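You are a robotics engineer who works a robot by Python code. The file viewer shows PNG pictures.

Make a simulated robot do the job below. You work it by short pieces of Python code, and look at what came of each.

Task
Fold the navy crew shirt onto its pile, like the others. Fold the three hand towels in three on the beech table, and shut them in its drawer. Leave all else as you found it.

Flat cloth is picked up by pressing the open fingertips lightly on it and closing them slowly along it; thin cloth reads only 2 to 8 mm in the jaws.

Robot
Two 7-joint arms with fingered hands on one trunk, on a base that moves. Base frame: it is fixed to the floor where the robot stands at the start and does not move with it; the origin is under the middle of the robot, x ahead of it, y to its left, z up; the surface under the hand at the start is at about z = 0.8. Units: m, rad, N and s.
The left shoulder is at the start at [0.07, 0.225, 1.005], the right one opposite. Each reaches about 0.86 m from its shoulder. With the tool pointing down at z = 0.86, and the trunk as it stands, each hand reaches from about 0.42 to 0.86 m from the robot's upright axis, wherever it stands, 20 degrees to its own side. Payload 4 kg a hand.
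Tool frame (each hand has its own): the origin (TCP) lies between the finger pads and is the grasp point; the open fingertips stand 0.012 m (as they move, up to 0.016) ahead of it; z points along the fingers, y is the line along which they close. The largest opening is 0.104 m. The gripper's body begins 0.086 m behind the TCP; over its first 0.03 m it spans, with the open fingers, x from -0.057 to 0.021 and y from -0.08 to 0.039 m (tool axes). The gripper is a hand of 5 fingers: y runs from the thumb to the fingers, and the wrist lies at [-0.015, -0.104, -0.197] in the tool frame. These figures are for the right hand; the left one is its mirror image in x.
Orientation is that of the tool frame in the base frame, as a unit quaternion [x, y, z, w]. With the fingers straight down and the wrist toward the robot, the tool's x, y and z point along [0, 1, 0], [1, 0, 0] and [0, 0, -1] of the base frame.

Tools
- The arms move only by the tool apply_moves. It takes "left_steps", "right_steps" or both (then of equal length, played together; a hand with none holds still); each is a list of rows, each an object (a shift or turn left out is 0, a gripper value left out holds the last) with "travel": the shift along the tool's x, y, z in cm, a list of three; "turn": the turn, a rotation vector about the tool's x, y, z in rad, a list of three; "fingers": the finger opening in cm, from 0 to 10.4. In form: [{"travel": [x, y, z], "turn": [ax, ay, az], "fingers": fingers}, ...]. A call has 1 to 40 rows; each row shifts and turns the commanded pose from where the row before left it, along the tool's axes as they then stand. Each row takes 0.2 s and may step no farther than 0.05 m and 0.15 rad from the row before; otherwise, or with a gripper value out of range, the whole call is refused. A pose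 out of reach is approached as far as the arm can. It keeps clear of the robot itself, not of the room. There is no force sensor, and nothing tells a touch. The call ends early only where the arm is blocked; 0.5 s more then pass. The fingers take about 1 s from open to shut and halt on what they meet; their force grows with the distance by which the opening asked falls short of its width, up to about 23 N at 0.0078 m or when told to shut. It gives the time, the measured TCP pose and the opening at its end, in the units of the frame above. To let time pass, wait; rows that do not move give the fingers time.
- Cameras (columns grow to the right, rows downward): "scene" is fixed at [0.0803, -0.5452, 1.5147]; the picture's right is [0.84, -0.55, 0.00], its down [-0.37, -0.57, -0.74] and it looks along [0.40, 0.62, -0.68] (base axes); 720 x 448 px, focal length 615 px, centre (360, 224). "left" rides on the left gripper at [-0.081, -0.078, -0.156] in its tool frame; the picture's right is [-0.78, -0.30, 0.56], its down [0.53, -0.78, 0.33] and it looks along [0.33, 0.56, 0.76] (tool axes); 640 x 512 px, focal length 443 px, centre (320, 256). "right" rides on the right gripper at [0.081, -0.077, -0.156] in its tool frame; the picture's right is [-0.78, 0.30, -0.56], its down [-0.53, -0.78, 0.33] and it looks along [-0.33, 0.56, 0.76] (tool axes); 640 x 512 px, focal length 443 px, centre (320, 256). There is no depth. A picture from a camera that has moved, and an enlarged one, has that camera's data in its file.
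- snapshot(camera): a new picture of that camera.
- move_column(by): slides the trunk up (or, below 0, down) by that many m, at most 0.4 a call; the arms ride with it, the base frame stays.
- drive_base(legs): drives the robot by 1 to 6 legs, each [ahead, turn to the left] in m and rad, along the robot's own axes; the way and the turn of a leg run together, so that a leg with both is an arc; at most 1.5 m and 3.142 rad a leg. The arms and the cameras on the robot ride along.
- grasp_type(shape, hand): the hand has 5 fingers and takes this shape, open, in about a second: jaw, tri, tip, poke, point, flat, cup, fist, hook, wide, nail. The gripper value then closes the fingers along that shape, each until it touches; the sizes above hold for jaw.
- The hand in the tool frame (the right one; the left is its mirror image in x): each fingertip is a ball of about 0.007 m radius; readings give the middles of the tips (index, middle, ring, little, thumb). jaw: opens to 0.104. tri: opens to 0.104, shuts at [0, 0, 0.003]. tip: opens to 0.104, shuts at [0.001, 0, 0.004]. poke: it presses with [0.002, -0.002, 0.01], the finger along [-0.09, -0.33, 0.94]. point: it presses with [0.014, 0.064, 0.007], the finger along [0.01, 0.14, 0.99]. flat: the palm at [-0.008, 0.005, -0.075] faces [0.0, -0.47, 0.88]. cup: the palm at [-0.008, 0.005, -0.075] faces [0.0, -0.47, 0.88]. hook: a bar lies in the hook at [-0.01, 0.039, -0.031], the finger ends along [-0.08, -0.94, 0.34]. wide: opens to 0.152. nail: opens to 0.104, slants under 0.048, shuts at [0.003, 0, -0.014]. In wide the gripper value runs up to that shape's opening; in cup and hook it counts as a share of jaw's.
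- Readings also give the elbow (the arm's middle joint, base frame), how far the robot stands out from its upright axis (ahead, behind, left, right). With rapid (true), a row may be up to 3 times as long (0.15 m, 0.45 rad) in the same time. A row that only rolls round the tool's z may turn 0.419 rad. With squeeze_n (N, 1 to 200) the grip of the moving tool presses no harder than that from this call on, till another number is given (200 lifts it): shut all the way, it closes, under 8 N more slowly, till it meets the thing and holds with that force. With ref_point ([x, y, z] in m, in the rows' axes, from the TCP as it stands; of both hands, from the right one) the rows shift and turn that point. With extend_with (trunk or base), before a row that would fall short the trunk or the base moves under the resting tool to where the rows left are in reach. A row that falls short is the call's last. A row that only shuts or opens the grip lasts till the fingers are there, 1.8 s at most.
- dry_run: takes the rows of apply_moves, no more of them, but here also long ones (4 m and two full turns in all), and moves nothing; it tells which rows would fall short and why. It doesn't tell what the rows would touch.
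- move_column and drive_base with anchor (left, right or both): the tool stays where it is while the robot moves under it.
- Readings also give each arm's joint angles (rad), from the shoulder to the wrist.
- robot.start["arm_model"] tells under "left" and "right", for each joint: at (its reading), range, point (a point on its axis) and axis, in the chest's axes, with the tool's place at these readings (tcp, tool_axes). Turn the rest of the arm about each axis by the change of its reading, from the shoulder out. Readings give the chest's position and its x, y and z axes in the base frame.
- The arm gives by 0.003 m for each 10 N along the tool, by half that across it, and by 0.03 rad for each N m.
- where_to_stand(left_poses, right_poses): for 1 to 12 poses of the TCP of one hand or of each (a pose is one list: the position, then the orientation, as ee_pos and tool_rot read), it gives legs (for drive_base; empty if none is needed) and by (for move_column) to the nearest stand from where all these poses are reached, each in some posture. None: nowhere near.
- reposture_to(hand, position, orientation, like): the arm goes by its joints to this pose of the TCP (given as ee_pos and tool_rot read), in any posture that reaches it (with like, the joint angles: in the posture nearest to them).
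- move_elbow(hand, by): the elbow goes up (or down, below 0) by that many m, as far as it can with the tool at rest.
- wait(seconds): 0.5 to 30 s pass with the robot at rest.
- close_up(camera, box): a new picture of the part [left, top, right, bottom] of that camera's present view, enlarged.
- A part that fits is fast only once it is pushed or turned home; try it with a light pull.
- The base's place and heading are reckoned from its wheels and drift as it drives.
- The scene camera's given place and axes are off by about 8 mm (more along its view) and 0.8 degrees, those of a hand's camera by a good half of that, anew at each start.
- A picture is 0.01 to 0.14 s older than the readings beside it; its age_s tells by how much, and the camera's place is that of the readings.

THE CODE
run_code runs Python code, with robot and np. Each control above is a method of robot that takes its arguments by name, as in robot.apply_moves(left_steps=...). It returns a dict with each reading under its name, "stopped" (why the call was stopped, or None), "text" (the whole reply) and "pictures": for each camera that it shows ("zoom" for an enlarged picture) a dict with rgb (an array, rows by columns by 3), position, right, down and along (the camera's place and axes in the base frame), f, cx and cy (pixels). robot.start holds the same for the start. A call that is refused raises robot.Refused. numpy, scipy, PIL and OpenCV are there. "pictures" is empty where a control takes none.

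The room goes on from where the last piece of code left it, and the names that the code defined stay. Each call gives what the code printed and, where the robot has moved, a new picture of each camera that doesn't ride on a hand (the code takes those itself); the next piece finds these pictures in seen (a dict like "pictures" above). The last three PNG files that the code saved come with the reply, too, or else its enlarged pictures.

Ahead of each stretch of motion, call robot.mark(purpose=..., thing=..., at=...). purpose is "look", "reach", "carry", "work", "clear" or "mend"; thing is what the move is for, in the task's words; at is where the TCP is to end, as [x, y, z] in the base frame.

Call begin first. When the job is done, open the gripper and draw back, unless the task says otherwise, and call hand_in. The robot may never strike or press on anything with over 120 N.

Request:
begin()

```text
The code runs in /workdir/runs/start0.
time_s: 0.0
left_ee_pos: [0.6274, 0.1016, 0.9682]
left_tool_rot: [0.707, 0.707, -0.001, 0.001]
left_gripper_width: 0.1036
left_shape: jaw
left_fingertips: [[-0.0062, 0.0583, 0.003], [0.0109, 0.0595, 0.0042], [0.0276, 0.0602, -0.0001], [0.0428, 0.0567, -0.0185], [0.0001, -0.0588, 0.0019]]
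left_joint angles: [1.581, 0.435, -1.077, 1.517, 0.988, -1.702, 0.899]
left_elbow: [0.377, 0.348, 1.018]
right_ee_pos: [0.4224, -0.4414, 1.0107]
right_tool_rot: [0.707, 0.707, 0.001, 0.001]
right_gripper_width: 0.1036
right_shape: jaw
right_fingertips: [[0.0063, 0.0577, 0.0024], [-0.0106, 0.0588, 0.0038], [-0.0277, 0.0582, 0.0005], [-0.0432, 0.0569, -0.0185], [0.0002, -0.0587, 0.0017]]
right_joint angles: [0.843, 1.353, 0.005, 1.941, 1.44, -1.836, 0.374]
right_elbow: [0.136, -0.547, 0.973]
trunk travel left (down, up): [-0.5, 0.44]
robot x, y, heading: [0.0011, 0.0005, 0.003]
stands out: [0.7, 0.27, 0.43, 0.62]
chest position: [0.0002, -0.0002, 1.0049]
chest axes: [[1.0, 0.0, -0.0002], [0.0, 1.0, 0.0001], [0.0002, -0.0001, 1.0]]
at 0 s; pictures: scene
```

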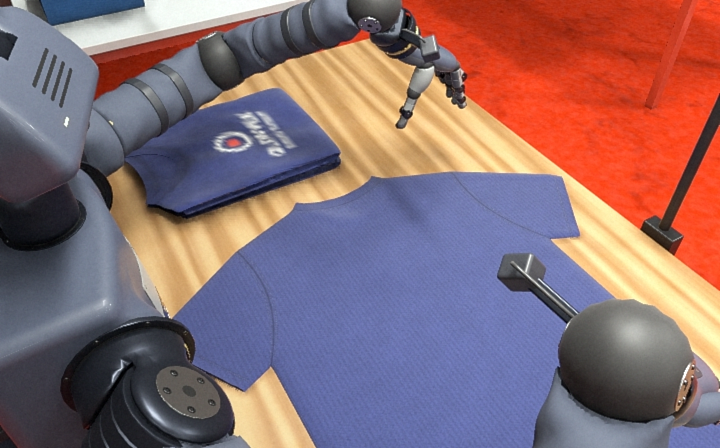

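```python
import numpy as np
from PIL import Image
print(robot.start.keys())
print(robot.start['arm_model'])
def save(p,name):
    Image.fromarray(np.asarray(p['rgb']).astype(np.uint8)).save(name)
P={}
for c in ['scene','left','right']:
    r=robot.snapshot(camera=c)
    P[c]=r['pictures'][c]
    print(c,{k:v for k,v in P[c].items() if k!='rgb'})
    save(P[c],c+'.png')
print(r['text'])
```

```text
dict_keys(['stopped', 'text', 'time_s', 'left_ee_pos', 'left_tool_rot', 'left_gripper_width', 'left_shape', 'left_fingertips', 'left_joint angles', 'left_elbow', 'right_ee_pos', 'right_tool_rot', 'right_gripper_width', 'right_shape', 'right_fingertips', 'right_joint angles', 'right_elbow', 'trunk travel left (down, up)', 'robot x, y, heading', 'stands out', 'chest position', 'chest axes', 'pictures', 'arm_model'])
{'left': {'at': [1.58127, 0.43459, -1.07652, 1.51687, 0.98768, -1.70239, 0.89832], 'range': [[-1.15192, 2.96706], [-0.40143, 2.56563], [-2.56563, 2.56563], [0.03491, 2.51327], [-2.86234, 2.86234], [-2.00713, 2.00713], [-3.00197, 3.00197]], 'point': [[0.0698, 0.1551, 0.0001], [0.0698, 0.2251, 0.0], [0.1596, 0.2668, 0.001], [0.3765, 0.3481, 0.0128], [0.4352, 0.2805, 0.0599], [0.5225, 0.1172, 0.1607], [0.5556, 0.1172, 0.1168]], 'axis': [[0.0, -1.0, 0.0001], [-0.0107, 0.0001, 0.9999], [-0.907, -0.421, -0.0096], [0.2091, -0.4304, -0.8781], [-0.414, 0.7746, -0.4782], [-0.6244, -0.6239, -0.47], [-0.6023, 0.0015, 0.7983]], 'slides': [False, False, False, False, False, False, False], 'tcp': [0.6271, 0.1019, -0.0365], 'tool_axes': [[-0.0001, 1.0, -0.0019], [1.0, 0.0001, 0.0006], [0.0006, -0.0019, -1.0]]}, 'right': {'at': [0.84282, 1.35298, 0.00454, 1.94168, 1.4392, -1.83609, 0.37385], 'range': [[-1.15192, 2.96706], [-0.40143, 2.56563], [-2.56563, 2.56563], [0.03491, 2.51327],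 [-2.86234, 2.86234], [-2.00713, 2.00713], [-3.00197, 3.00197]], 'point': [[0.0698, -0.1549, 0.0001], [0.0698, -0.2249, 0.0001], [0.0858, -0.3215, -0.0141], [0.1363, -0.5471, -0.0323], [0.1995, -0.5303, 0.0449], [0.3173, -0.4559, 0.2031], [0.3504, -0.4559, 0.1593]], 'axis': [[0.0, -1.0, 0.0001], [-0.6653, -0.0001, -0.7466], [0.1614, -0.9764, -0.1437], [-0.732, -0.2161, 0.6461], [0.5584, 0.353, 0.7507], [0.2909, -0.9308, 0.2213], [0.6033, -0.001, -0.7975]], 'slides': [False, False, False, False, False, False, False], 'tcp': [0.4221, -0.4411, 0.0061], 'tool_axes': [[0.0003, 1.0, -0.0011], [1.0, -0.0003, 0.0018], [0.0018, -0.0011, -1.0]]}}
scene {'position': array([ 0.0803, -0.5452,  1.5147]), 'right': array([ 0.8383, -0.5453,  0.    ]), 'down': array([-0.3691, -0.5674, -0.7361]), 'along': array([ 0.4014,  0.6171, -0.6768]), 'f': 615.4, 'cx': 360.0, 'cy': 224.0, 'age_s': 0.032}
left {'position': array([0.5491, 0.0203, 1.1235]), 'right': array([-0.2964, -0.7761, -0.5567]), 'down': array([-0.7754,  0.5358, -0.334 ]), 'along': array([ 0.5575,  0.3326, -0.7606]), 'f': 442.8, 'cx': 320.0, 'cy': 256.0, 'age_s': 0.046}
right {'position': array([ 0.3452, -0.3603,  1.1658]), 'right': array([ 0.2931, -0.777 ,  0.5572]), 'down': array([-0.7769, -0.5332, -0.3349]), 'along': array([ 0.5573, -0.3348, -0.7598]), 'f': 442.8, 'cx': 320.0, 'cy': 256.0, 'age_s': 0.023}
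taken
at 0 s; pictures: scene.png, left.png, right.png
```

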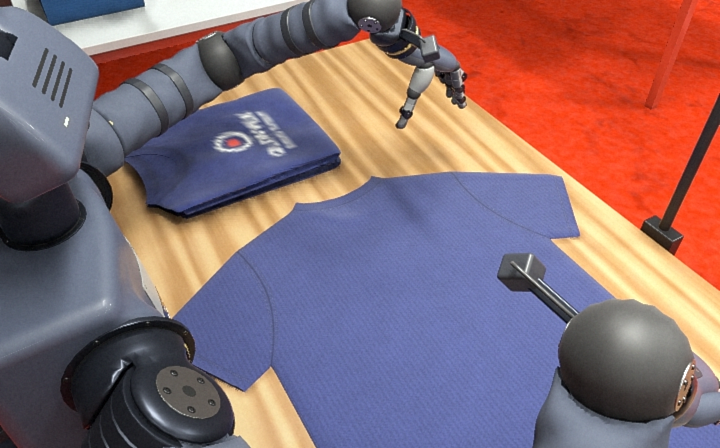

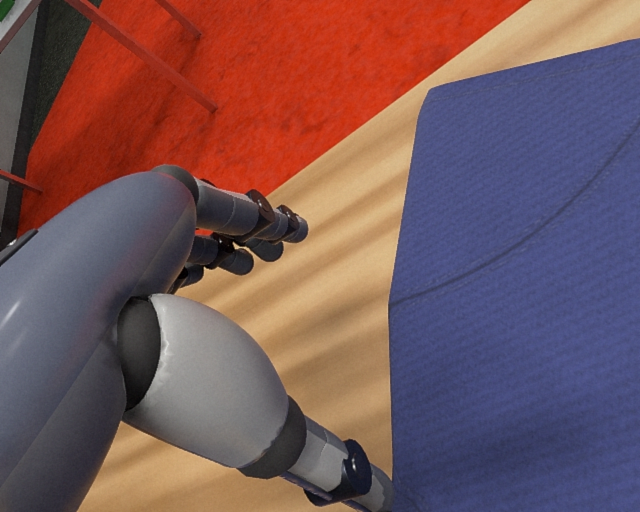

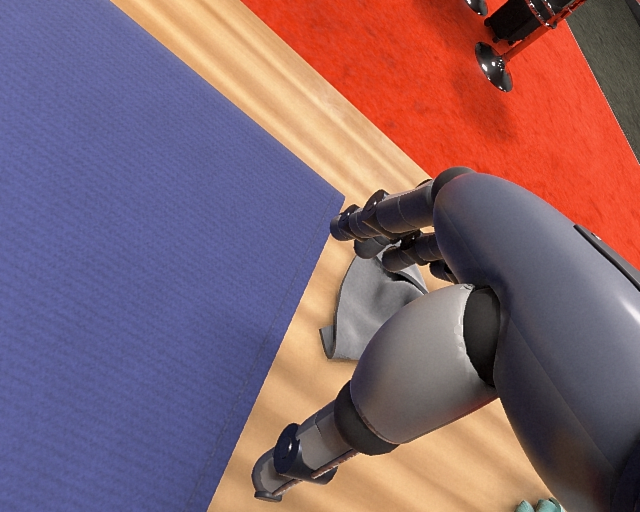

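```python
import cv2
from scipy.spatial.transform import Rotation as R, Slerp
def ray(p,u,v):
    d=np.array(p['along'])+(u-p['cx'])/p['f']*np.array(p['right'])+(v-p['cy'])/p['f']*np.array(p['down'])
    return np.array(p['position']),d/np.linalg.norm(d)
def onz(p,u,v,z=0.8):
    o,d=ray(p,u,v); return o+d*(z-o[2])/d[2]
def proj(p,X):
    X=np.asarray(X,float)-p['position']
    z=X@p['along']
    return np.stack([p['cx']+p['f']*(X@p['right'])/z,p['cy']+p['f']*(X@p['down'])/z],-1)
def tri(*obs):
    A=np.zeros((3,3));b=np.zeros(3)
    for p,u,v in obs:
        o,d=ray(p,u,v);M=np.eye(3)-np.outer(d,d);A+=M;b+=M@o
    X=np.linalg.solve(A,b)
    return X,[np.round(proj(p,X)-[u,v],1) for p,u,v in obs]
def top(p,xr=(0.0,1.1),yr=(-0.9,0.8),z=0.8,s=600,grid=True):
    # image: up=+x, left=+y
    H=int((xr[1]-xr[0])*s);W=int((yr[1]-yr[0])*s)
    xs=xr[1]-(np.arange(H)+.5)/s; ys=yr[1]-(np.arange(W)+.5)/s
    X=np.stack(np.broadcast_arrays(xs[:,None],ys[None,:],z),-1)
    uv=proj(p,X); dep=(X-p['position'])@p['along']
    uv[dep<0.01]=-100
    im=cv2.remap(np.asarray(p['rgb']).astype(np.uint8),(uv[...,0]-.5).astype(np.float32),(uv[...,1]-.5).astype(np.float32),cv2.INTER_LINEAR)
    if grid: im=addgrid(im,xr,yr,s)
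    return im
def addgrid(im,xr,yr,s,st=0.1):
    im=im.copy();H,W=im.shape[:2]
    ov=im.copy()
    for x in np.arange(np.ceil(xr[0]/st)*st,xr[1],st):
        r=int((xr[1]-x)*s);cv2.line(ov,(0,r),(W,r),(255,255,255),1);cv2.putText(im,'%.2f'%x,(2,r-2),0,0.4,(0,255,0),1);cv2.putText(ov,'%.2f'%x,(2,r-2),0,0.4,(0,255,0),1)
    for y in np.arange(np.ceil(yr[0]/st)*st,yr[1],st):
        c=int((yr[1]-y)*s);cv2.line(ov,(c,0),(c,H),(255,255,255),1);cv2.putText(im,'%.2f'%y,(c+2,12),0,0.4,(0,255,0),1);cv2.putText(ov,'%.2f'%y,(c+2,12),0,0.4,(0,255,0),1)
    return cv2.addWeighted(im,0.7,ov,0.3,0)
def sv(a,n): Image.fromarray(a).save(n)
sv(top(P['scene']),'t1.png')
a=top(P['left'],grid=False);b=top(P['right'],grid=False)
m=np.where(a.sum(-1,keepdims=True)>0,a,b)
sv(addgrid(m,(0,1.1),(-.9,.8),600),'t2.png')
r=robot.close_up(camera='scene',box=[110,70,360,230]); save(r['pictures']['zoom'],'z.png')
print(tri((P['scene'],562,176),(P['left'],430,89)))
print(tri((P['scene'],455,172),(P['left'],389,304)))
```

```text
(array([ 0.86452465, -0.00532616,  0.81800216]), [array([-2.4,  2.4]), array([-3.1, -6.1])])
(array([0.69963422, 0.10649553, 0.82809992]), [array([-4.6,  0.7]), array([  0.5, -11.1])])
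at 0 s; pictures: t1.png, t2.png, z.png
```

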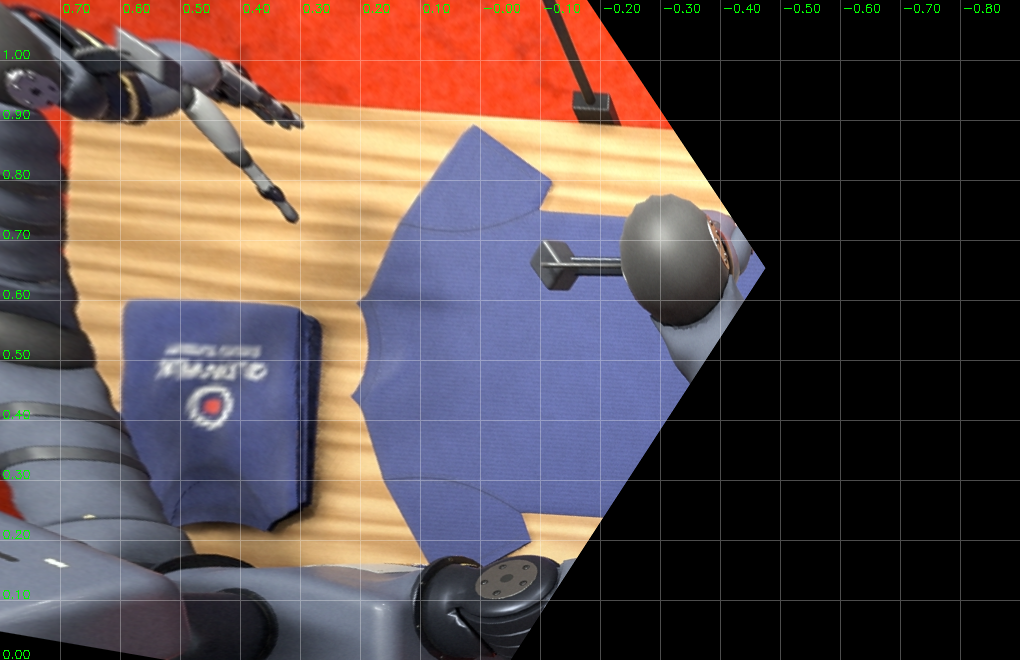

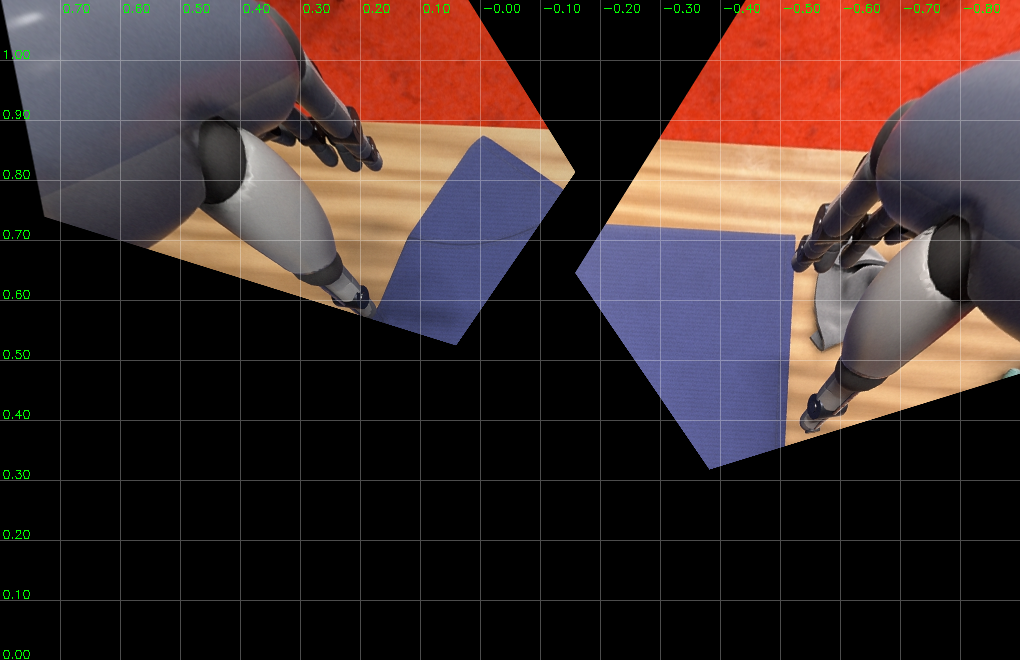

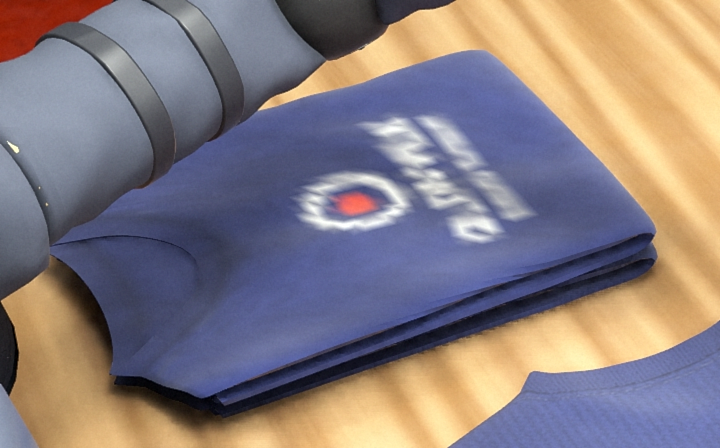

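```python
def zoom(cam,box,name):
    r=robot.close_up(camera=cam,box=box); p=r['pictures']['zoom']; save(p,name); return p
z1=zoom('right',[290,190,490,390],'z1.png')
z2=zoom('right',[440,0,640,160],'z2.png')
z3=zoom('scene',[0,0,360,130],'z3.png')
```

```text
at 0 s; pictures: z1.png, z2.png, z3.png
```

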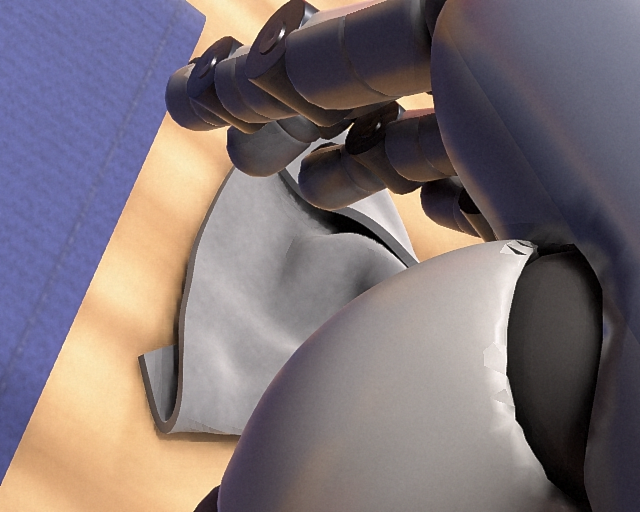

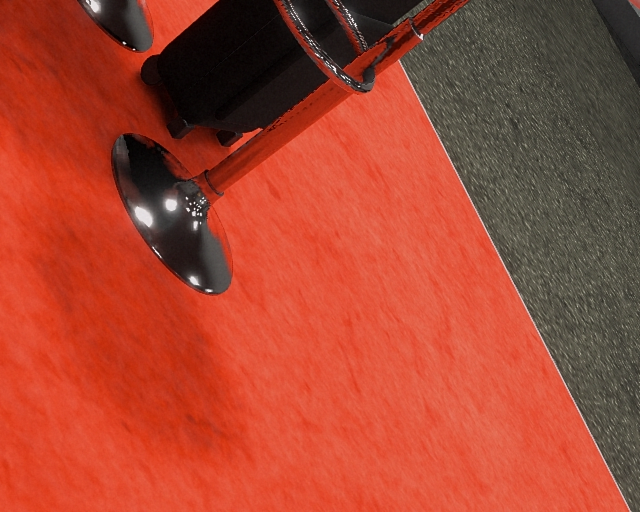

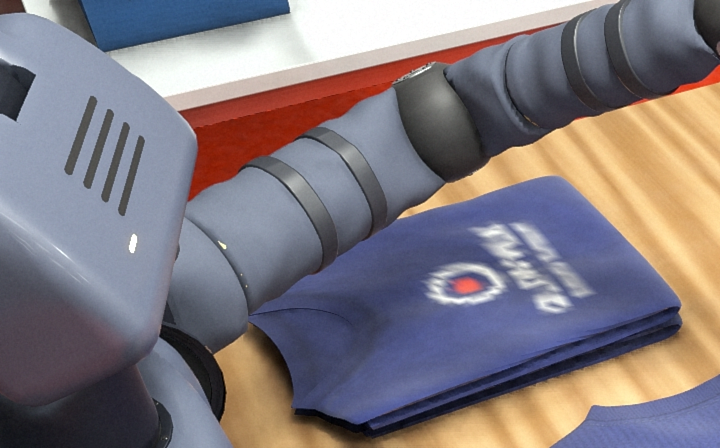

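```python
z1=zoom('left',[0,0,240,260],'z1.png')
z2=zoom('scene',[90,200,330,400],'z2.png')
z3=zoom('scene',[260,140,480,260],'z3.png')
```

```text
at 0 s; pictures: z1.png, z2.png, z3.png
```

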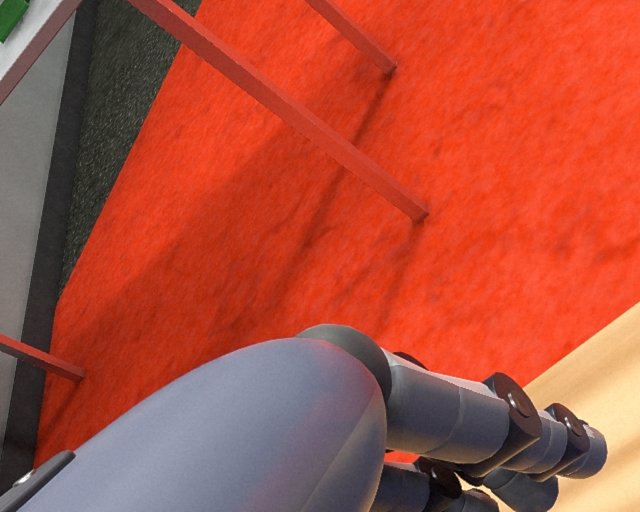

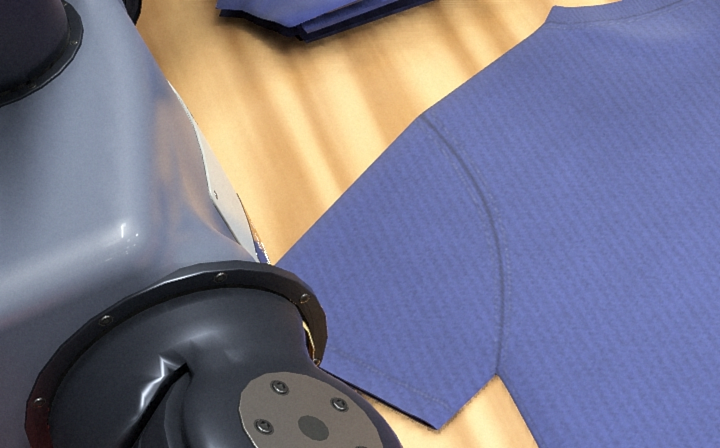

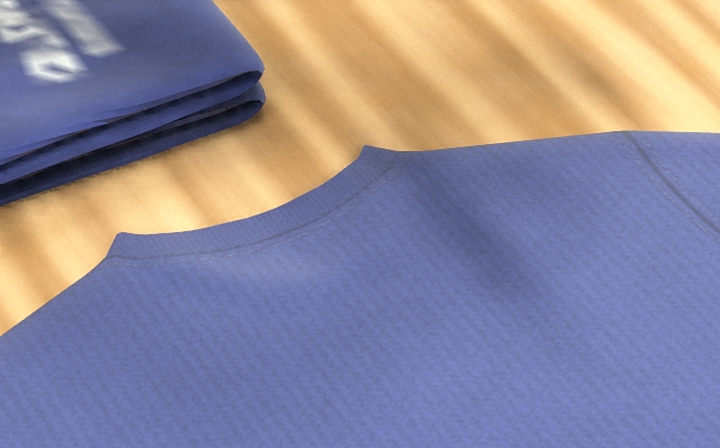

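```python
import time
from scipy.optimize import least_squares
AM=robot.start['arm_model']
def fk(h,q,full=False):
    m=AM[h]; T=np.eye(4); pts=[]
    for i in range(7):
        a=np.array(m['axis'][i]);a=a/np.linalg.norm(a);p=np.array(m['point'][i])
        pts.append((T@np.r_[p,1])[:3])
        Ri=R.from_rotvec(a*(q[i]-m['at'][i])).as_matrix()
        Ti=np.eye(4);Ti[:3,:3]=Ri;Ti[:3,3]=p-Ri@p
        T=T@Ti
    Rt=T[:3,:3]@np.array(m['tool_axes']).T
    pos=(T@np.r_[m['tcp'],1])[:3]
    return (pos,Rt,np.array(pts)) if full else (pos,Rt)
for h in ['left','right']:
    pos,Rt,pts=fk(h,AM[h]['at'],True)
    print(h,pos,np.linalg.norm(pts[3]-pts[1]),np.linalg.norm(pts[5]-pts[3]),Rt.T@(pts[5]-pos),Rt.T@(pts[6]-pos))
S=P['scene']
pts={'far cuff top':(562,176),'far cuff low':(580,237),'far armpit':(551,239),'far sh':(455,172),'far collar':(372,177),'near collar':(297,203),'near sh':(239,250),'near cuff low':(246,391),'near armpit':(272,367),'near side':(315,446),'near shoulder line':(174,318)}
for k,v in pts.items(): print(k,np.round(onz(S,*v,0.802),3))
for k,v in {'cuff top':(430,89),'sh':(389,304),'edge1':(530,1),'edge2':(268,195)}.items(): print('L',k,np.round(onz(P['left'],*v,0.802),3))
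for k,v in {'hem far':(345,197),'hem':(208,511),'side':(110,0),'edge1':(241,0),'edge2':(432,177)}.items(): print('R',k,np.round(onz(P['right'],*v,0.802),3))
# known fingertips in pictures
st=robot.start
for h in ['left','right']:
    Rm=R.from_quat(st[h+'_tool_rot']).as_matrix(); W=np.array(st[h+'_fingertips'])@Rm.T+st[h+'_ee_pos']
    print(h,np.round(proj(S,W),1).tolist(),np.round(proj(P[h],W),1).tolist())
z1=zoom('scene',[380,40,500,140],'z1.png'); print({k:v for k,v in z1.items() if k!='rgb'},z1['rgb'].shape)
h='left';Rm=R.from_quat(st[h+'_tool_rot']).as_matrix(); W=np.array(st[h+'_fingertips'])@Rm.T+st[h+'_ee_pos']
im=np.ascontiguousarray(z1['rgb']).astype(np.uint8)
for u,v in proj(z1,W): cv2.circle(im,(int(u),int(v)),4,(0,255,0),1)
sv(im,'z1.png'); print(proj(z1,W))
```

```text
left [ 0.6271  0.1019 -0.0365] 0.3306928030665318 0.31065289311384175 [ 0.01493578 -0.10448015 -0.19729183] [ 0.01501588 -0.07140649 -0.15337197]
right [ 0.4221 -0.4411  0.0061] 0.33058259179817684 0.3106309707675653 [-0.01504814 -0.10444096 -0.19717236] [-0.01499003 -0.0714198  -0.15331278]
far cuff top [0.892 0.01  0.802]
far cuff low [ 0.794 -0.123  0.802]
far armpit [ 0.75  -0.1    0.802]
far sh [0.732 0.128 0.802]
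far collar [0.592 0.201 0.802]
near collar [0.439 0.212 0.802]
near sh [0.303 0.16  0.802]
near cuff low [ 0.199 -0.087  0.802]
near armpit [ 0.245 -0.072  0.802]
near side [ 0.237 -0.203  0.802]
near shoulder line [0.163 0.083 0.802]
L cuff top [ 0.872 -0.006  0.802]
L sh [0.705 0.118 0.802]
L edge1 [ 0.883 -0.113  0.802]
L edge2 [0.895 0.194 0.802]
R hem far [ 0.706 -0.524  0.802]
R hem [ 0.357 -0.508  0.802]
R side [ 0.725 -0.21   0.802]
R edge1 [ 0.867 -0.299  0.802]
R edge2 [ 0.846 -0.644  0.802]
left [[456.4, 112.9], [450.2, 108.6], [444.5, 101.8], [438.1, 88.7], [396.0, 132.6]] [[298.7, 230.4], [274.4, 247.9], [245.2, 261.4], [199.3, 271.2], [372.2, 483.7]]
right [[656.5, 399.2], [672.4, 413.2], [689.7, 426.1], [712.6, 429.5], [573.9, 470.9]] [[340.1, 231.4], [364.2, 249.0], [392.4, 265.4], [440.5, 271.8], [265.8, 485.9]]
{'position': array([ 0.0803, -0.5452,  1.5147]), 'right': array([ 0.8383, -0.5453,  0.    ]), 'down': array([-0.3691, -0.5674, -0.7361]), 'along': array([ 0.4014,  0.6171, -0.6768]), 'f': 2757.1, 'cx': 1.6, 'cy': 824.3, 'age_s': 0.032} (448, 720, 3)
[[433.34533306 326.34730713]
 [405.89358211 307.25007854]
 [380.03680178 276.6636139 ]
 [351.41477032 218.17578389]
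 [163.05644068 414.59191283]]
at 0 s; pictures: z1.png
```

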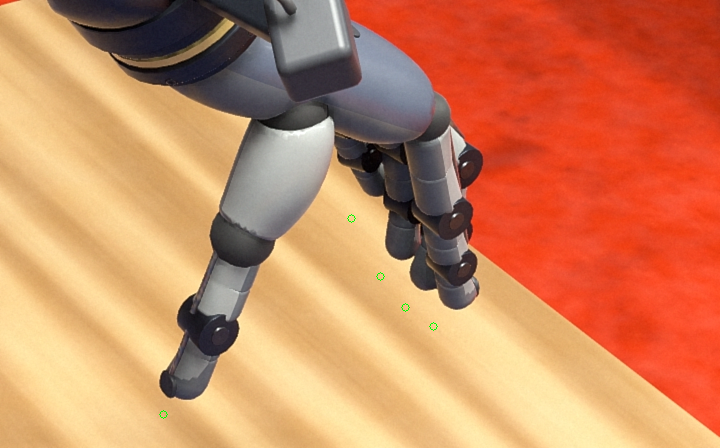

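```python
obs=np.array([[457,292],[427,275],[402,243],[187,381]]);Wk=W[[0,1,2,4]]
def rotcam(p,rv,dp=np.zeros(3)):
    # rv, dp in camera axes
    M=np.array([p['right'],p['down'],p['along']]).T
    M2=M@R.from_rotvec(rv).as_matrix()
    q=dict(p);q['right'],q['down'],q['along']=M2.T;q['position']=np.array(p['position'])+M@dp;return q
f=lambda x:np.r_[(proj(rotcam(z1,x[:3],x[3:]),Wk)-obs).ravel()/3,x[:3]/0.01,x[3:]/0.005]
sol=least_squares(f,np.zeros(6));print(sol.x,sol.fun.round(1))
CORR={'scene':sol.x.copy(),'left':np.zeros(6),'right':np.zeros(6)}
def cor(p,c): return rotcam(p,CORR[c][:3],CORR[c][3:])
S=cor(P['scene'],'scene')
print(tri((S,562,176),(P['left'],430,89)))
print(tri((S,455,172),(P['left'],389,304)))
ims=[]
for h,box in [('left',[180,170,420,512]),('right',[220,170,460,512])]:
    z=zoom(h,box,'tmp.png');Rm=R.from_quat(st[h+'_tool_rot']).as_matrix(); W2=np.array(st[h+'_fingertips'])@Rm.T+st[h+'_ee_pos']
    im=np.ascontiguousarray(z['rgb']).astype(np.uint8)
    for X in W2:
        u,v=proj(z,X);rad=0.007*z['f']/((X-z['position'])@z['along']);cv2.circle(im,(int(u),int(v)),int(rad),(0,255,0),1)
    sv(im,h+'.png')
for k,v in pts.items(): print(k,np.round(onz(S,*v,0.802),3))
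```

```text
[-0.00894334 -0.00578457  0.00103348 -0.00233542  0.00264737 -0.00031178] [-0.3  0.3  0.5 -0.4  0.2  0.1 -0.5  0.2 -0.9 -0.6  0.1 -0.5  0.5 -0.1]
(array([ 0.86243277, -0.00477758,  0.80907257]), [array([ 0.7, -0.8]), array([1. , 1.7])])
(array([0.70690227, 0.11684704, 0.80282388]), [array([-1.6,  0.2]), array([ 0.1, -3.6])])
far cuff top [ 0.868 -0.     0.802]
far cuff low [ 0.773 -0.13   0.802]
far armpit [ 0.73  -0.108  0.802]
far sh [0.711 0.117 0.802]
far collar [0.574 0.189 0.802]
near collar [0.423 0.2   0.802]
near sh [0.289 0.15  0.802]
near cuff low [ 0.187 -0.093  0.802]
near armpit [ 0.233 -0.079  0.802]
near side [ 0.225 -0.209  0.802]
near shoulder line [0.151 0.074 0.802]
at 0 s; pictures: left.png, tmp.png, right.png
```

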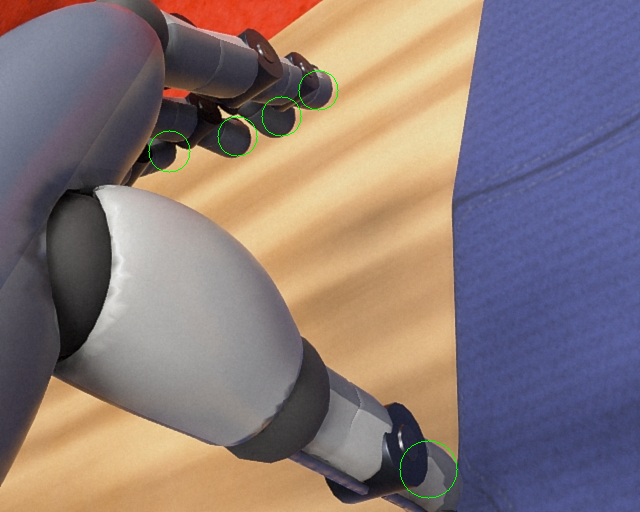

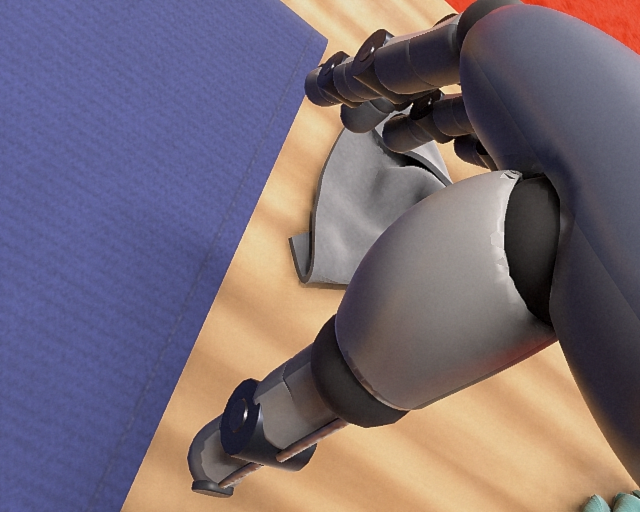

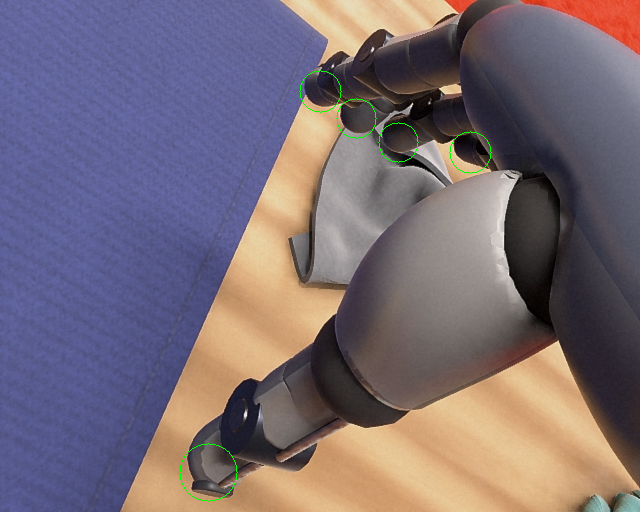

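```python
z=cor(zoom('scene',[110,70,360,230],'z1.png'),'scene')
for zt in [0.82,0.83,0.84]:
    print(zt,{k:np.round(onz(z,*v,zt)[:2],3).tolist() for k,v in {'farL':(480,50),'farR':(654,233),'shR':(207,398),'colR':(113,376),'colL':(51,249),'edgeL':(272,105)}.items()})
print({k:np.round(onz(z,*v,0.801)[:2],3).tolist() for k,v in {'farR bottom':(652,272),'shR bottom':(226,417),'col bottom':(120,391)}.items()})
sv(top(z,(0.15,0.65),(0.2,0.65),0.83,1600),'t1.png')
z2=zoom('scene',[290,130,360,190],'z2.png')
z3=zoom('scene',[135,180,225,230],'z3.png')
```

```text
0.82 {'farL': [0.561, 0.537], 'farR': [0.55, 0.262], 'shR': [0.238, 0.268], 'colR': [0.197, 0.319], 'colL': [0.205, 0.467], 'edgeL': [0.396, 0.552]}
0.83 {'farL': [0.554, 0.521], 'farR': [0.543, 0.251], 'shR': [0.236, 0.257], 'colR': [0.196, 0.306], 'colL': [0.203, 0.452], 'edgeL': [0.392, 0.536]}
0.84 {'farL': [0.547, 0.506], 'farR': [0.536, 0.239], 'shR': [0.234, 0.245], 'colR': [0.194, 0.294], 'colL': [0.201, 0.438], 'edgeL': [0.387, 0.52]}
{'farR bottom': [0.539, 0.248], 'shR bottom': [0.246, 0.268], 'col bottom': [0.2, 0.326]}
at 0 s; pictures: t1.png, z2.png, z3.png
```

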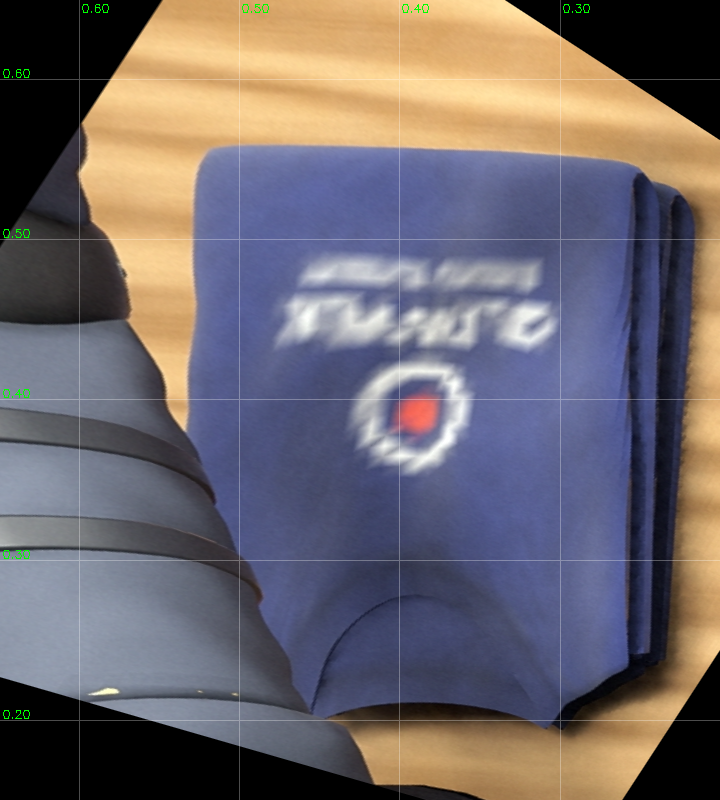

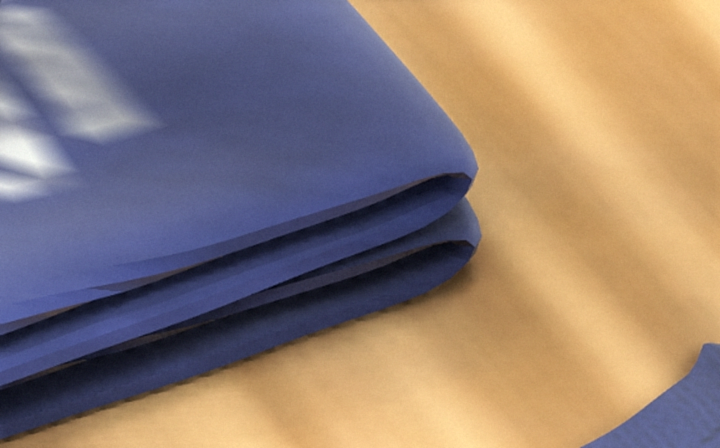

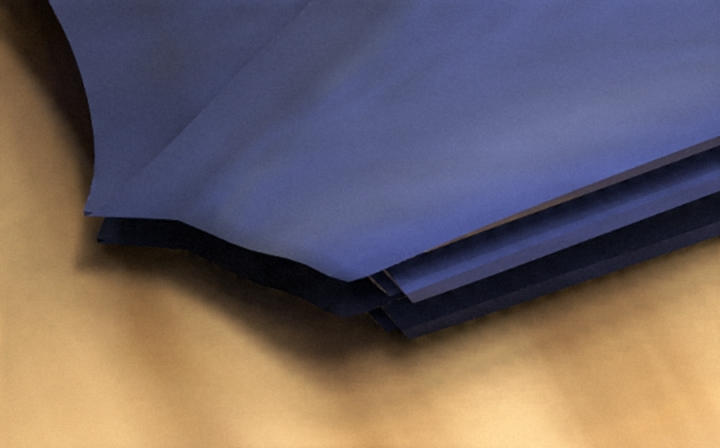

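```python
def Rz(a): return R.from_rotvec([0,0,a]).as_matrix()
R0=np.array([[0,1,0],[1,0,0],[0,0,-1.]]).T
def ori(yaw=0,pitch=0,roll=0):
    # degrees. yaw: direction thumb->fingers; pitch>0: fingers swing toward the thumb->fingers direction; roll>0: fingers swing to the left of it
    return Rz(np.radians(yaw))@R.from_rotvec([0,-np.radians(pitch),0]).as_matrix()@R.from_rotvec([np.radians(roll),0,0]).as_matrix()@R0
LAST=dict(robot.start)
def meas(h,r=None):
    r=r or LAST
    return np.array(r[h+'_ee_pos']),R.from_quat(r[h+'_tool_rot']).as_matrix()
CMD={h:meas(h) for h in ['left','right']}
def rows_from(start,poses):
    p,M=start;rows=[]
    for e in poses:
        q,N=np.array(e[0],float),e[1]
        row={'travel':(M.T@(q-p)*100).round(4).tolist(),'turn':R.from_matrix(M.T@N).as_rotvec().round(5).tolist()}
        if len(e)>2 and e[2] is not None: row['fingers']=float(round(e[2],2))
        rows.append(row);p,M=q,N
    return rows
def base(r=None): return np.array((r or LAST)['robot x, y, heading'])
def tobase(pose,b,dz=0,cur=None):
    # pose as it would be seen if the robot stood at b with trunk raised dz, put relative to the present stand
    cur=base() if cur is None else cur
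    Q=Rz(cur[2]-b[2]); p=Q@(np.array(pose[0])-[b[0],b[1],dz])+[cur[0],cur[1],0]
    return (p,Q@pose[1])+tuple(pose[2:])
def ik(h,pose,b,zc=1.005,q0=None,n=6,seed=0):
    Q=Rz(-b[2]);p=Q@(np.array(pose[0])-[b[0],b[1],zc]);M=Q@pose[1]
    lo,hi=np.array(AM[h]['range']).T;mid=(lo+hi)/2
    rng=np.random.default_rng(seed);best=None
    for k in range(n):
        s=np.array(q0 if q0 is not None else AM[h]['at']) if k==0 else rng.uniform(lo*0.7+hi*.3,hi*.7+lo*.3)
        def f(q):
            a,B=fk(h,q)
            mg=np.minimum(q-lo,hi-q)
            return np.r_[(a-p)*100,R.from_matrix(B.T@M).as_rotvec()*20,0.3*np.maximum(0,0.5-mg)]
        o=least_squares(f,np.clip(s,lo+1e-3,hi-1e-3),bounds=(lo,hi),max_nfev=60)
        if best is None or o.cost<best.cost: best=o
        if best.cost<0.002: break
    q=best.x
    return q,np.linalg.norm(best.fun[:3])/100,np.minimum(q-lo,hi-q).min()
SC=np.array([0.4985,0.195]);sa=np.radians(-3.3);SW=np.array([np.cos(sa),np.sin(sa)]);SU=np.array([-np.sin(sa),np.cos(sa)])
def sh(w,u,z): return np.r_[SC+w*SW+u*SU,z]
def dry(L=None,Rr=None):
    kw={}
    if L: kw['left_steps']=rows_from(CMD['left'],L)
    if Rr: kw['right_steps']=rows_from(CMD['right'],Rr)
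    return robot.dry_run(**kw)
for b in [(-0.25,0,-20),(-0.3,0,-20),(-0.3,-0.15,-3),(-0.25,-0.15,-10)]:
    bb=np.array([b[0],b[1],np.radians(b[2])])
    L=[(sh(-.35,-.185,.9),ori(-14)),(sh(-.35,-.185,.815),ori(-14)),(sh(-.14,-.185,1.0),ori(-10)),(sh(.074,-.185,.83),ori(-3))]
    Rr=[(sh(-.22,-.68,.9),ori(-3)),(sh(-.22,-.68,.815),ori(-3)),(sh(-.14,-.68,.9),ori(-3)),(sh(-.056,-.68,.83),ori(-3))]
    r=dry([tobase(p,bb) for p in L],[tobase(p,bb) for p in Rr]);print(b,r['text'])
print(r.keys())
```

```text
(-0.25, 0, -20) left hand would fall short: row 1, 2, 3 (row 1: joint 4 at its end (1 is at the shoulder); short by 0.028 m and 0.017 rad; another posture of the arm reaches the last pose; with extend_with the robot looks for a place from which the rows are in reach)
left fingertips at the last pose, as now bent (base frame): [[0.818, 0.298, 0.828], [0.814, 0.314, 0.827], [0.81, 0.331, 0.831], [0.802, 0.344, 0.85], [0.704, 0.269, 0.828]]
right fingertips at the last pose, as now bent (base frame): [[0.834, -0.203, 0.826], [0.84, -0.219, 0.825], [0.845, -0.235, 0.829], [0.847, -0.25, 0.848], [0.724, -0.243, 0.828]]
(-0.3, 0, -20) left hand would fall short: row 2 (row 2: joint 4 at its end (1 is at the shoulder); short by 0.043 m and 0.0 rad; another posture of the arm reaches the last pose; with extend_with the robot looks for a place from which the rows are in reach)
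right hand would fall short: row 4 (row 4: the arm is stretched; short by 0.03 m and 0.0 rad; no clear posture reaches the last pose from here; it does with the base 0.1 m ahead and 0.0 to the left; it does with the tool turned by [0.157, -0.506, 0.0] rad about the base axes; with extend_with the robot looks for a place from which the rows are in reach)
left fingertips at the last pose, as now bent (base frame): [[0.865, 0.315, 0.827], [0.861, 0.332, 0.827], [0.857, 0.348, 0.831], [0.849, 0.362, 0.85], [0.751, 0.286, 0.828]]
right fingertips at the last pose, as now bent (base frame): [[0.88, -0.185, 0.826], [0.886, -0.201, 0.825], [0.891, -0.218, 0.829], [0.894, -0.233, 0.848], [0.77, -0.226, 0.828]]
(-0.3, -0.15, -3) left hand would fall short: row 4 (row 4: the arm is stretched; short by 0.05 m and 0.017 rad; no clear posture reaches the last pose from here; it does with the base 0.1 m ahead and 0.0 to the left; it does with the tool turned by [0.0, -0.524, 0.0] rad about the base axes; with extend_with the robot looks for a place from which the rows are in reach)
left fingertips at the last pose, as now bent (base frame): [[0.911, 0.198, 0.827], [0.912, 0.215, 0.826], [0.913, 0.232, 0.83], [0.91, 0.247, 0.849], [0.794, 0.204, 0.828]]
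right fingertips at the last pose, as now bent (base frame): [[0.779, -0.285, 0.827], [0.781, -0.302, 0.826], [0.781, -0.319, 0.83], [0.779, -0.334, 0.849], [0.662, -0.291, 0.828]]
(-0.25, -0.15, -10) left hand would fall short: row 1, 2, 3 (row 1: joint 4 at its end (1 is at the shoulder); short by 0.04 m and 0.0 rad; another posture of the arm reaches the last pose; with extend_with the robot looks for a place from which the rows are in reach)
left fingertips at the last pose, as now bent (base frame): [[0.831, 0.299, 0.827], [0.829, 0.316, 0.826], [0.828, 0.333, 0.83], [0.823, 0.347, 0.849], [0.714, 0.29, 0.828]]
right fingertips at the last pose, as now bent (base frame): [[0.759, -0.197, 0.827], [0.762, -0.213, 0.826], [0.764, -0.23, 0.83], [0.764, -0.245, 0.849], [0.644, -0.217, 0.828]]
dict_keys(['stopped', 'text', 'left hand would fall short', 'left fingertips at the last pose, as now bent (base frame)', 'right fingertips at the last pose, as now bent (base frame)', 'pictures'])
at 0 s; pictures: scene
```

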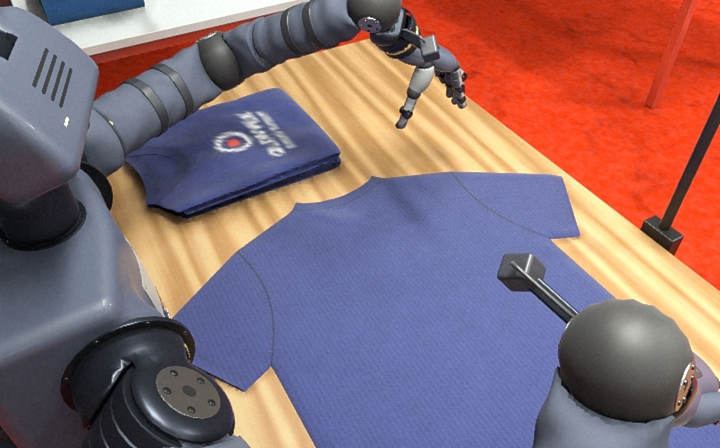

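```python
def short(r): return '\n'.join(l for l in r['text'].split('\n') if 'fingertips' not in l)
for b,dz in [((-0.25,0,-20),.15),((-0.25,0,-20),.22),((-0.23,0,-25),.2),((-0.25,-0.1,-15),.2)]:
    bb=np.array([b[0],b[1],np.radians(b[2])])
    L=[(sh(-.35,-.185,.9),ori(-14)),(sh(-.35,-.185,.815),ori(-14)),(sh(-.14,-.185,1.0),ori(-10)),(sh(.074,-.185,.83),ori(-3,10))]
    Rr=[(sh(-.22,-.68,.9),ori(-3)),(sh(-.22,-.68,.815),ori(-3)),(sh(-.14,-.68,.9),ori(-3)),(sh(-.056,-.68,.83),ori(-3,10))]
    r=dry([tobase(p,bb,dz) for p in L],[tobase(p,bb,dz) for p in Rr]);print(b,dz,short(r))
    for h,PP in [('left',L),('right',Rr)]:
        for p in PP:
            q,e,mg=ik(h,p,bb,1.005+dz);print('   ',h,q.round(2),round(e,3),round(mg,2),(Rz(bb[2])@fk(h,q,True)[2][3]+[b[0],b[1],1.005+dz]).round(2))
```

```text
(-0.25, 0, -20) 0.15 left hand would fall short: row 1, 2 (row 1: joint 4 at its end (1 is at the shoulder); short by 0.06 m and 0.017 rad; another posture of the arm reaches the last pose; with extend_with the robot looks for a place from which the rows are in reach)
    left [ 1.52  0.84 -1.77  2.51 -2.31  1.64 -1.33] 0.022 0.0 [0.19 0.33 1.14]
    left [ 1.38  0.84 -2.08  2.51  0.35 -1.55  1.98] 0.0 0.0 [0.19 0.33 1.1 ]
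    left [ 1.51  0.92 -1.36  1.99  1.   -1.51  1.21] 0.0 0.5 [0.18 0.35 1.15]
    left [ 1.06  0.5  -1.04  1.04  0.44 -0.98  0.91] 0.0 0.9 [0.19 0.23 1.02]
    right [ 0.84  0.79 -0.66  1.62  0.94 -1.27  0.22] 0.0 0.74 [-0.16 -0.51  1.01]
    right [ 0.74  0.79 -0.75  1.54  0.88 -1.06  0.21] 0.0 0.95 [-0.17 -0.51  0.99]
    right [ 1.01  0.58 -0.72  1.26  0.89 -1.22  0.09] 0.0 0.79 [-0.09 -0.48  1.02]
    right [ 1.12  0.44 -1.04  0.82  1.08 -0.7  -0.03] 0.0 0.78 [-0.04 -0.45  1.03]
(-0.25, 0, -20) 0.22 left hand would fall short: row 1 (row 1: joint 4 at its end (1 is at the shoulder); short by 0.034 m and 0.017 rad; another posture of the arm reaches the last pose; with extend_with the robot looks for a place from which the rows are in reach)
    left [-0.18  0.03 -0.31  2.51 -0.27 -1.73  0.28] 0.006 0.0 [-0.15  0.21  0.9 ]
    left [-0.32  0.23 -0.37  2.35 -0.24 -1.4   0.53] 0.0 0.16 [-0.16  0.28  0.91]
    left [ 1.19  0.9  -1.19  1.99  0.79 -1.49  1.18] 0.0 0.52 [0.17 0.35 1.15]
    left [ 1.    0.43 -1.07  0.87  0.38 -0.81  0.96] 0.0 0.83 [0.18 0.21 1.07]
    right [ 0.76  0.79 -0.74  1.56  0.89 -1.09  0.22] 0.0 0.91 [-0.17 -0.51  1.06]
    right [ 0.67  0.74 -0.81  1.42  0.84 -0.9   0.18] 0.0 1.1 [-0.17 -0.49  1.04]
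    right [ 0.96  0.59 -0.84  1.19  0.92 -1.04  0.09] 0.0 0.97 [-0.1  -0.48  1.07]
    right [ 1.09  0.35 -1.14  0.58  1.27 -0.52 -0.21] 0.0 0.55 [-0.03 -0.42  1.09]
(-0.23, 0, -25) 0.2 left hand would fall short: row 1, 2, 3 (row 1: joint 4 at its end (1 is at the shoulder); short by 0.107 m and 0.035 rad; another posture of the arm reaches the last pose; with extend_with the robot looks for a place from which the rows are in reach)
    left [-0.14 -0.06 -0.31  2.51 -0.44 -1.89  0.22] 0.032 0.0 [-0.11  0.16  0.88]
    left [-0.47  0.14 -0.27  2.48 -0.3  -1.41  0.45] 0.0 0.03 [-0.18  0.27  0.9 ]
    left [ 1.3   1.07 -1.28  2.14  0.87 -1.51  1.29] 0.0 0.37 [0.2  0.36 1.16]
    left [ 0.89  0.63 -0.96  1.17  0.34 -0.97  1.02] 0.0 1.03 [0.21 0.24 1.04]
    right [ 0.87  0.76 -0.86  1.58  0.93 -1.11  0.24] 0.0 0.9 [-0.17 -0.51  1.05]
    right [ 0.76  0.7  -0.89  1.45  0.86 -0.93  0.19] 0.0 1.06 [-0.18 -0.5   1.02]
    right [ 1.05  0.54 -0.95  1.21  0.96 -1.05  0.12] 0.0 0.95 [-0.09 -0.48  1.07]
    right [ 1.12  0.31 -1.16  0.65  1.21 -0.57 -0.15] 0.0 0.62 [-0.03 -0.43  1.07]
(-0.25, -0.1, -15) 0.2 left hand would fall short: row 1, 2 (row 1: joint 4 at its end (1 is at the shoulder); short by 0.092 m and 0.0 rad; another posture of the arm reaches the last pose; with extend_with the robot looks for a place from which the rows are in reach)
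    left [ 0.42  1.18 -0.85  2.51 -2.6   1.4  -1.94] 0.025 0.0 [0.02 0.37 1.08]
    left [-0.44  0.1   0.02  2.45  0.05 -1.36  0.08] 0.0 0.06 [-0.23  0.16  0.9 ]
    left [ 1.14  1.05 -1.07  2.02  0.9  -1.41  0.98] 0.0 0.5 [0.11 0.32 1.14]
    left [ 0.98  0.51 -0.98  0.94  0.48 -0.79  0.75] 0.0 0.9 [0.16 0.18 1.05]
    right [ 0.73  0.84 -0.79  1.85  0.75 -1.22  0.56] 0.0 0.66 [-0.14 -0.61  1.04]
    right [ 0.63  0.81 -0.89  1.73  0.64 -1.02  0.58] 0.0 0.79 [-0.15 -0.6   1.02]
    right [ 0.95  0.69 -0.95  1.52  0.81 -1.13  0.48] 0.0 0.87 [-0.08 -0.58  1.06]
    right [ 1.02  0.53 -1.18  1.11  0.75 -0.67  0.5 ] 0.0 0.93 [-0.03 -0.55  1.06]
at 0 s; pictures: scene
```

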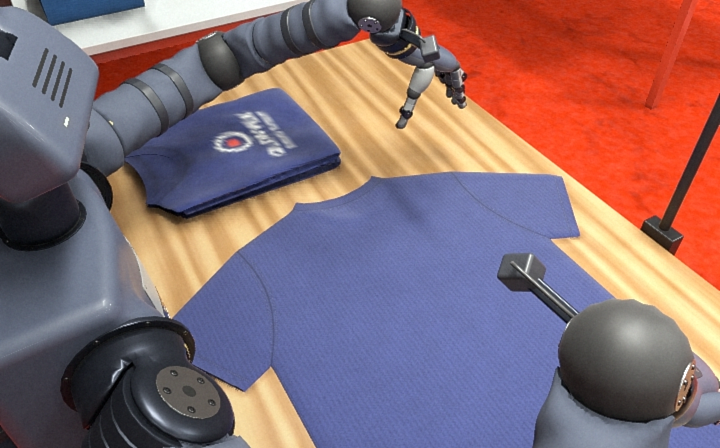

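```python
def upd(r,resync=False):
    global LAST
    LAST={k:v for k,v in r.items() if k!='pictures'}
    if r.get('stopped'): print('STOPPED',r['stopped'])
    if resync:
        for h in ['left','right']: CMD[h]=meas(h)
    return r
def state():
    for h in ['left','right']:
        p,M=meas(h);print(h,'pos',p.round(4),'err',((p-CMD[h][0])*1000).round(1),'rerr',R.from_matrix(M@CMD[h][1].T).as_rotvec().round(3),'w',LAST[h+'_gripper_width'],'q',np.round(LAST[h+'_joint angles'],2),'elb',LAST[h+'_elbow'])
    print('base',LAST['robot x, y, heading'],'chest',LAST['chest position'],'t',LAST['time_s'])
HIST=[]
def snap(cams=('scene','left','right'),show=True):
    out={}
    for c in cams:
        p=cor(robot.snapshot(camera=c)['pictures'][c],c);out[c]=p
        if show: save(p,c+'.png')
    HIST.append(out);return out
robot.mark(purpose='reach',thing='navy crew shirt (near sleeve and hem corner)',at=[0.277,0.10,1.07])
r=upd(robot.move_column(by=0.10),True)
r=upd(robot.drive_base(legs=[[-0.35,0]]),True);print(r['text'])
V=snap()
print({k:v for k,v in V['scene'].items() if k!='rgb'})
```

```text
time_s: 4.4
left_ee_pos: [0.2751, 0.0983, 1.0687]
left_tool_rot: [0.71, 0.705, -0.001, 0.001]
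left_gripper_width: 0.1036
left_shape: jaw
left_fingertips: [[-0.0062, 0.0583, 0.003], [0.0109, 0.0595, 0.0042], [0.0276, 0.0602, -0.0001], [0.0428, 0.0567, -0.0185], [0.0001, -0.0588, 0.0019]]
left_joint angles: [1.578, 0.433, -1.073, 1.518, 0.984, -1.705, 0.897]
left_elbow: [0.027, 0.346, 1.117]
right_ee_pos: [0.0666, -0.4435, 1.1111]
right_tool_rot: [0.71, 0.705, 0.001, 0.001]
right_gripper_width: 0.1036
right_shape: jaw
right_fingertips: [[0.0063, 0.0577, 0.0024], [-0.0106, 0.0588, 0.0038], [-0.0277, 0.0582, 0.0005], [-0.0432, 0.0569, -0.0185], [0.0002, -0.0587, 0.0017]]
right_joint angles: [0.841, 1.353, 0.007, 1.941, 1.438, -1.836, 0.374]
right_elbow: [-0.219, -0.547, 1.072]
trunk travel left (down, up): [-0.6, 0.34]
robot x, y, heading: [-0.3517, 0.0029, -0.01]
stands out: [0.7, 0.27, 0.43, 0.62]
chest position: [-0.3526, 0.0008, 1.1051]
chest axes: [[1.0, -0.0066, 0.0008], [0.0066, 1.0, 0.0001], [-0.0008, -0.0001, 1.0]]
{'position': array([ 0.07723992, -0.54562101,  1.51296228]), 'right': array([ 0.84021456, -0.54232491, -0.00469156]), 'down': array([-0.37352069, -0.57234824, -0.73001541]), 'along': array([ 0.39322443,  0.61514913, -0.68334247]), 'f': 615.4, 'cx': 360.0, 'cy': 224.0, 'age_s': 0.031}
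at 4 s; pictures: scene, scene.png, left.png, right.png
```

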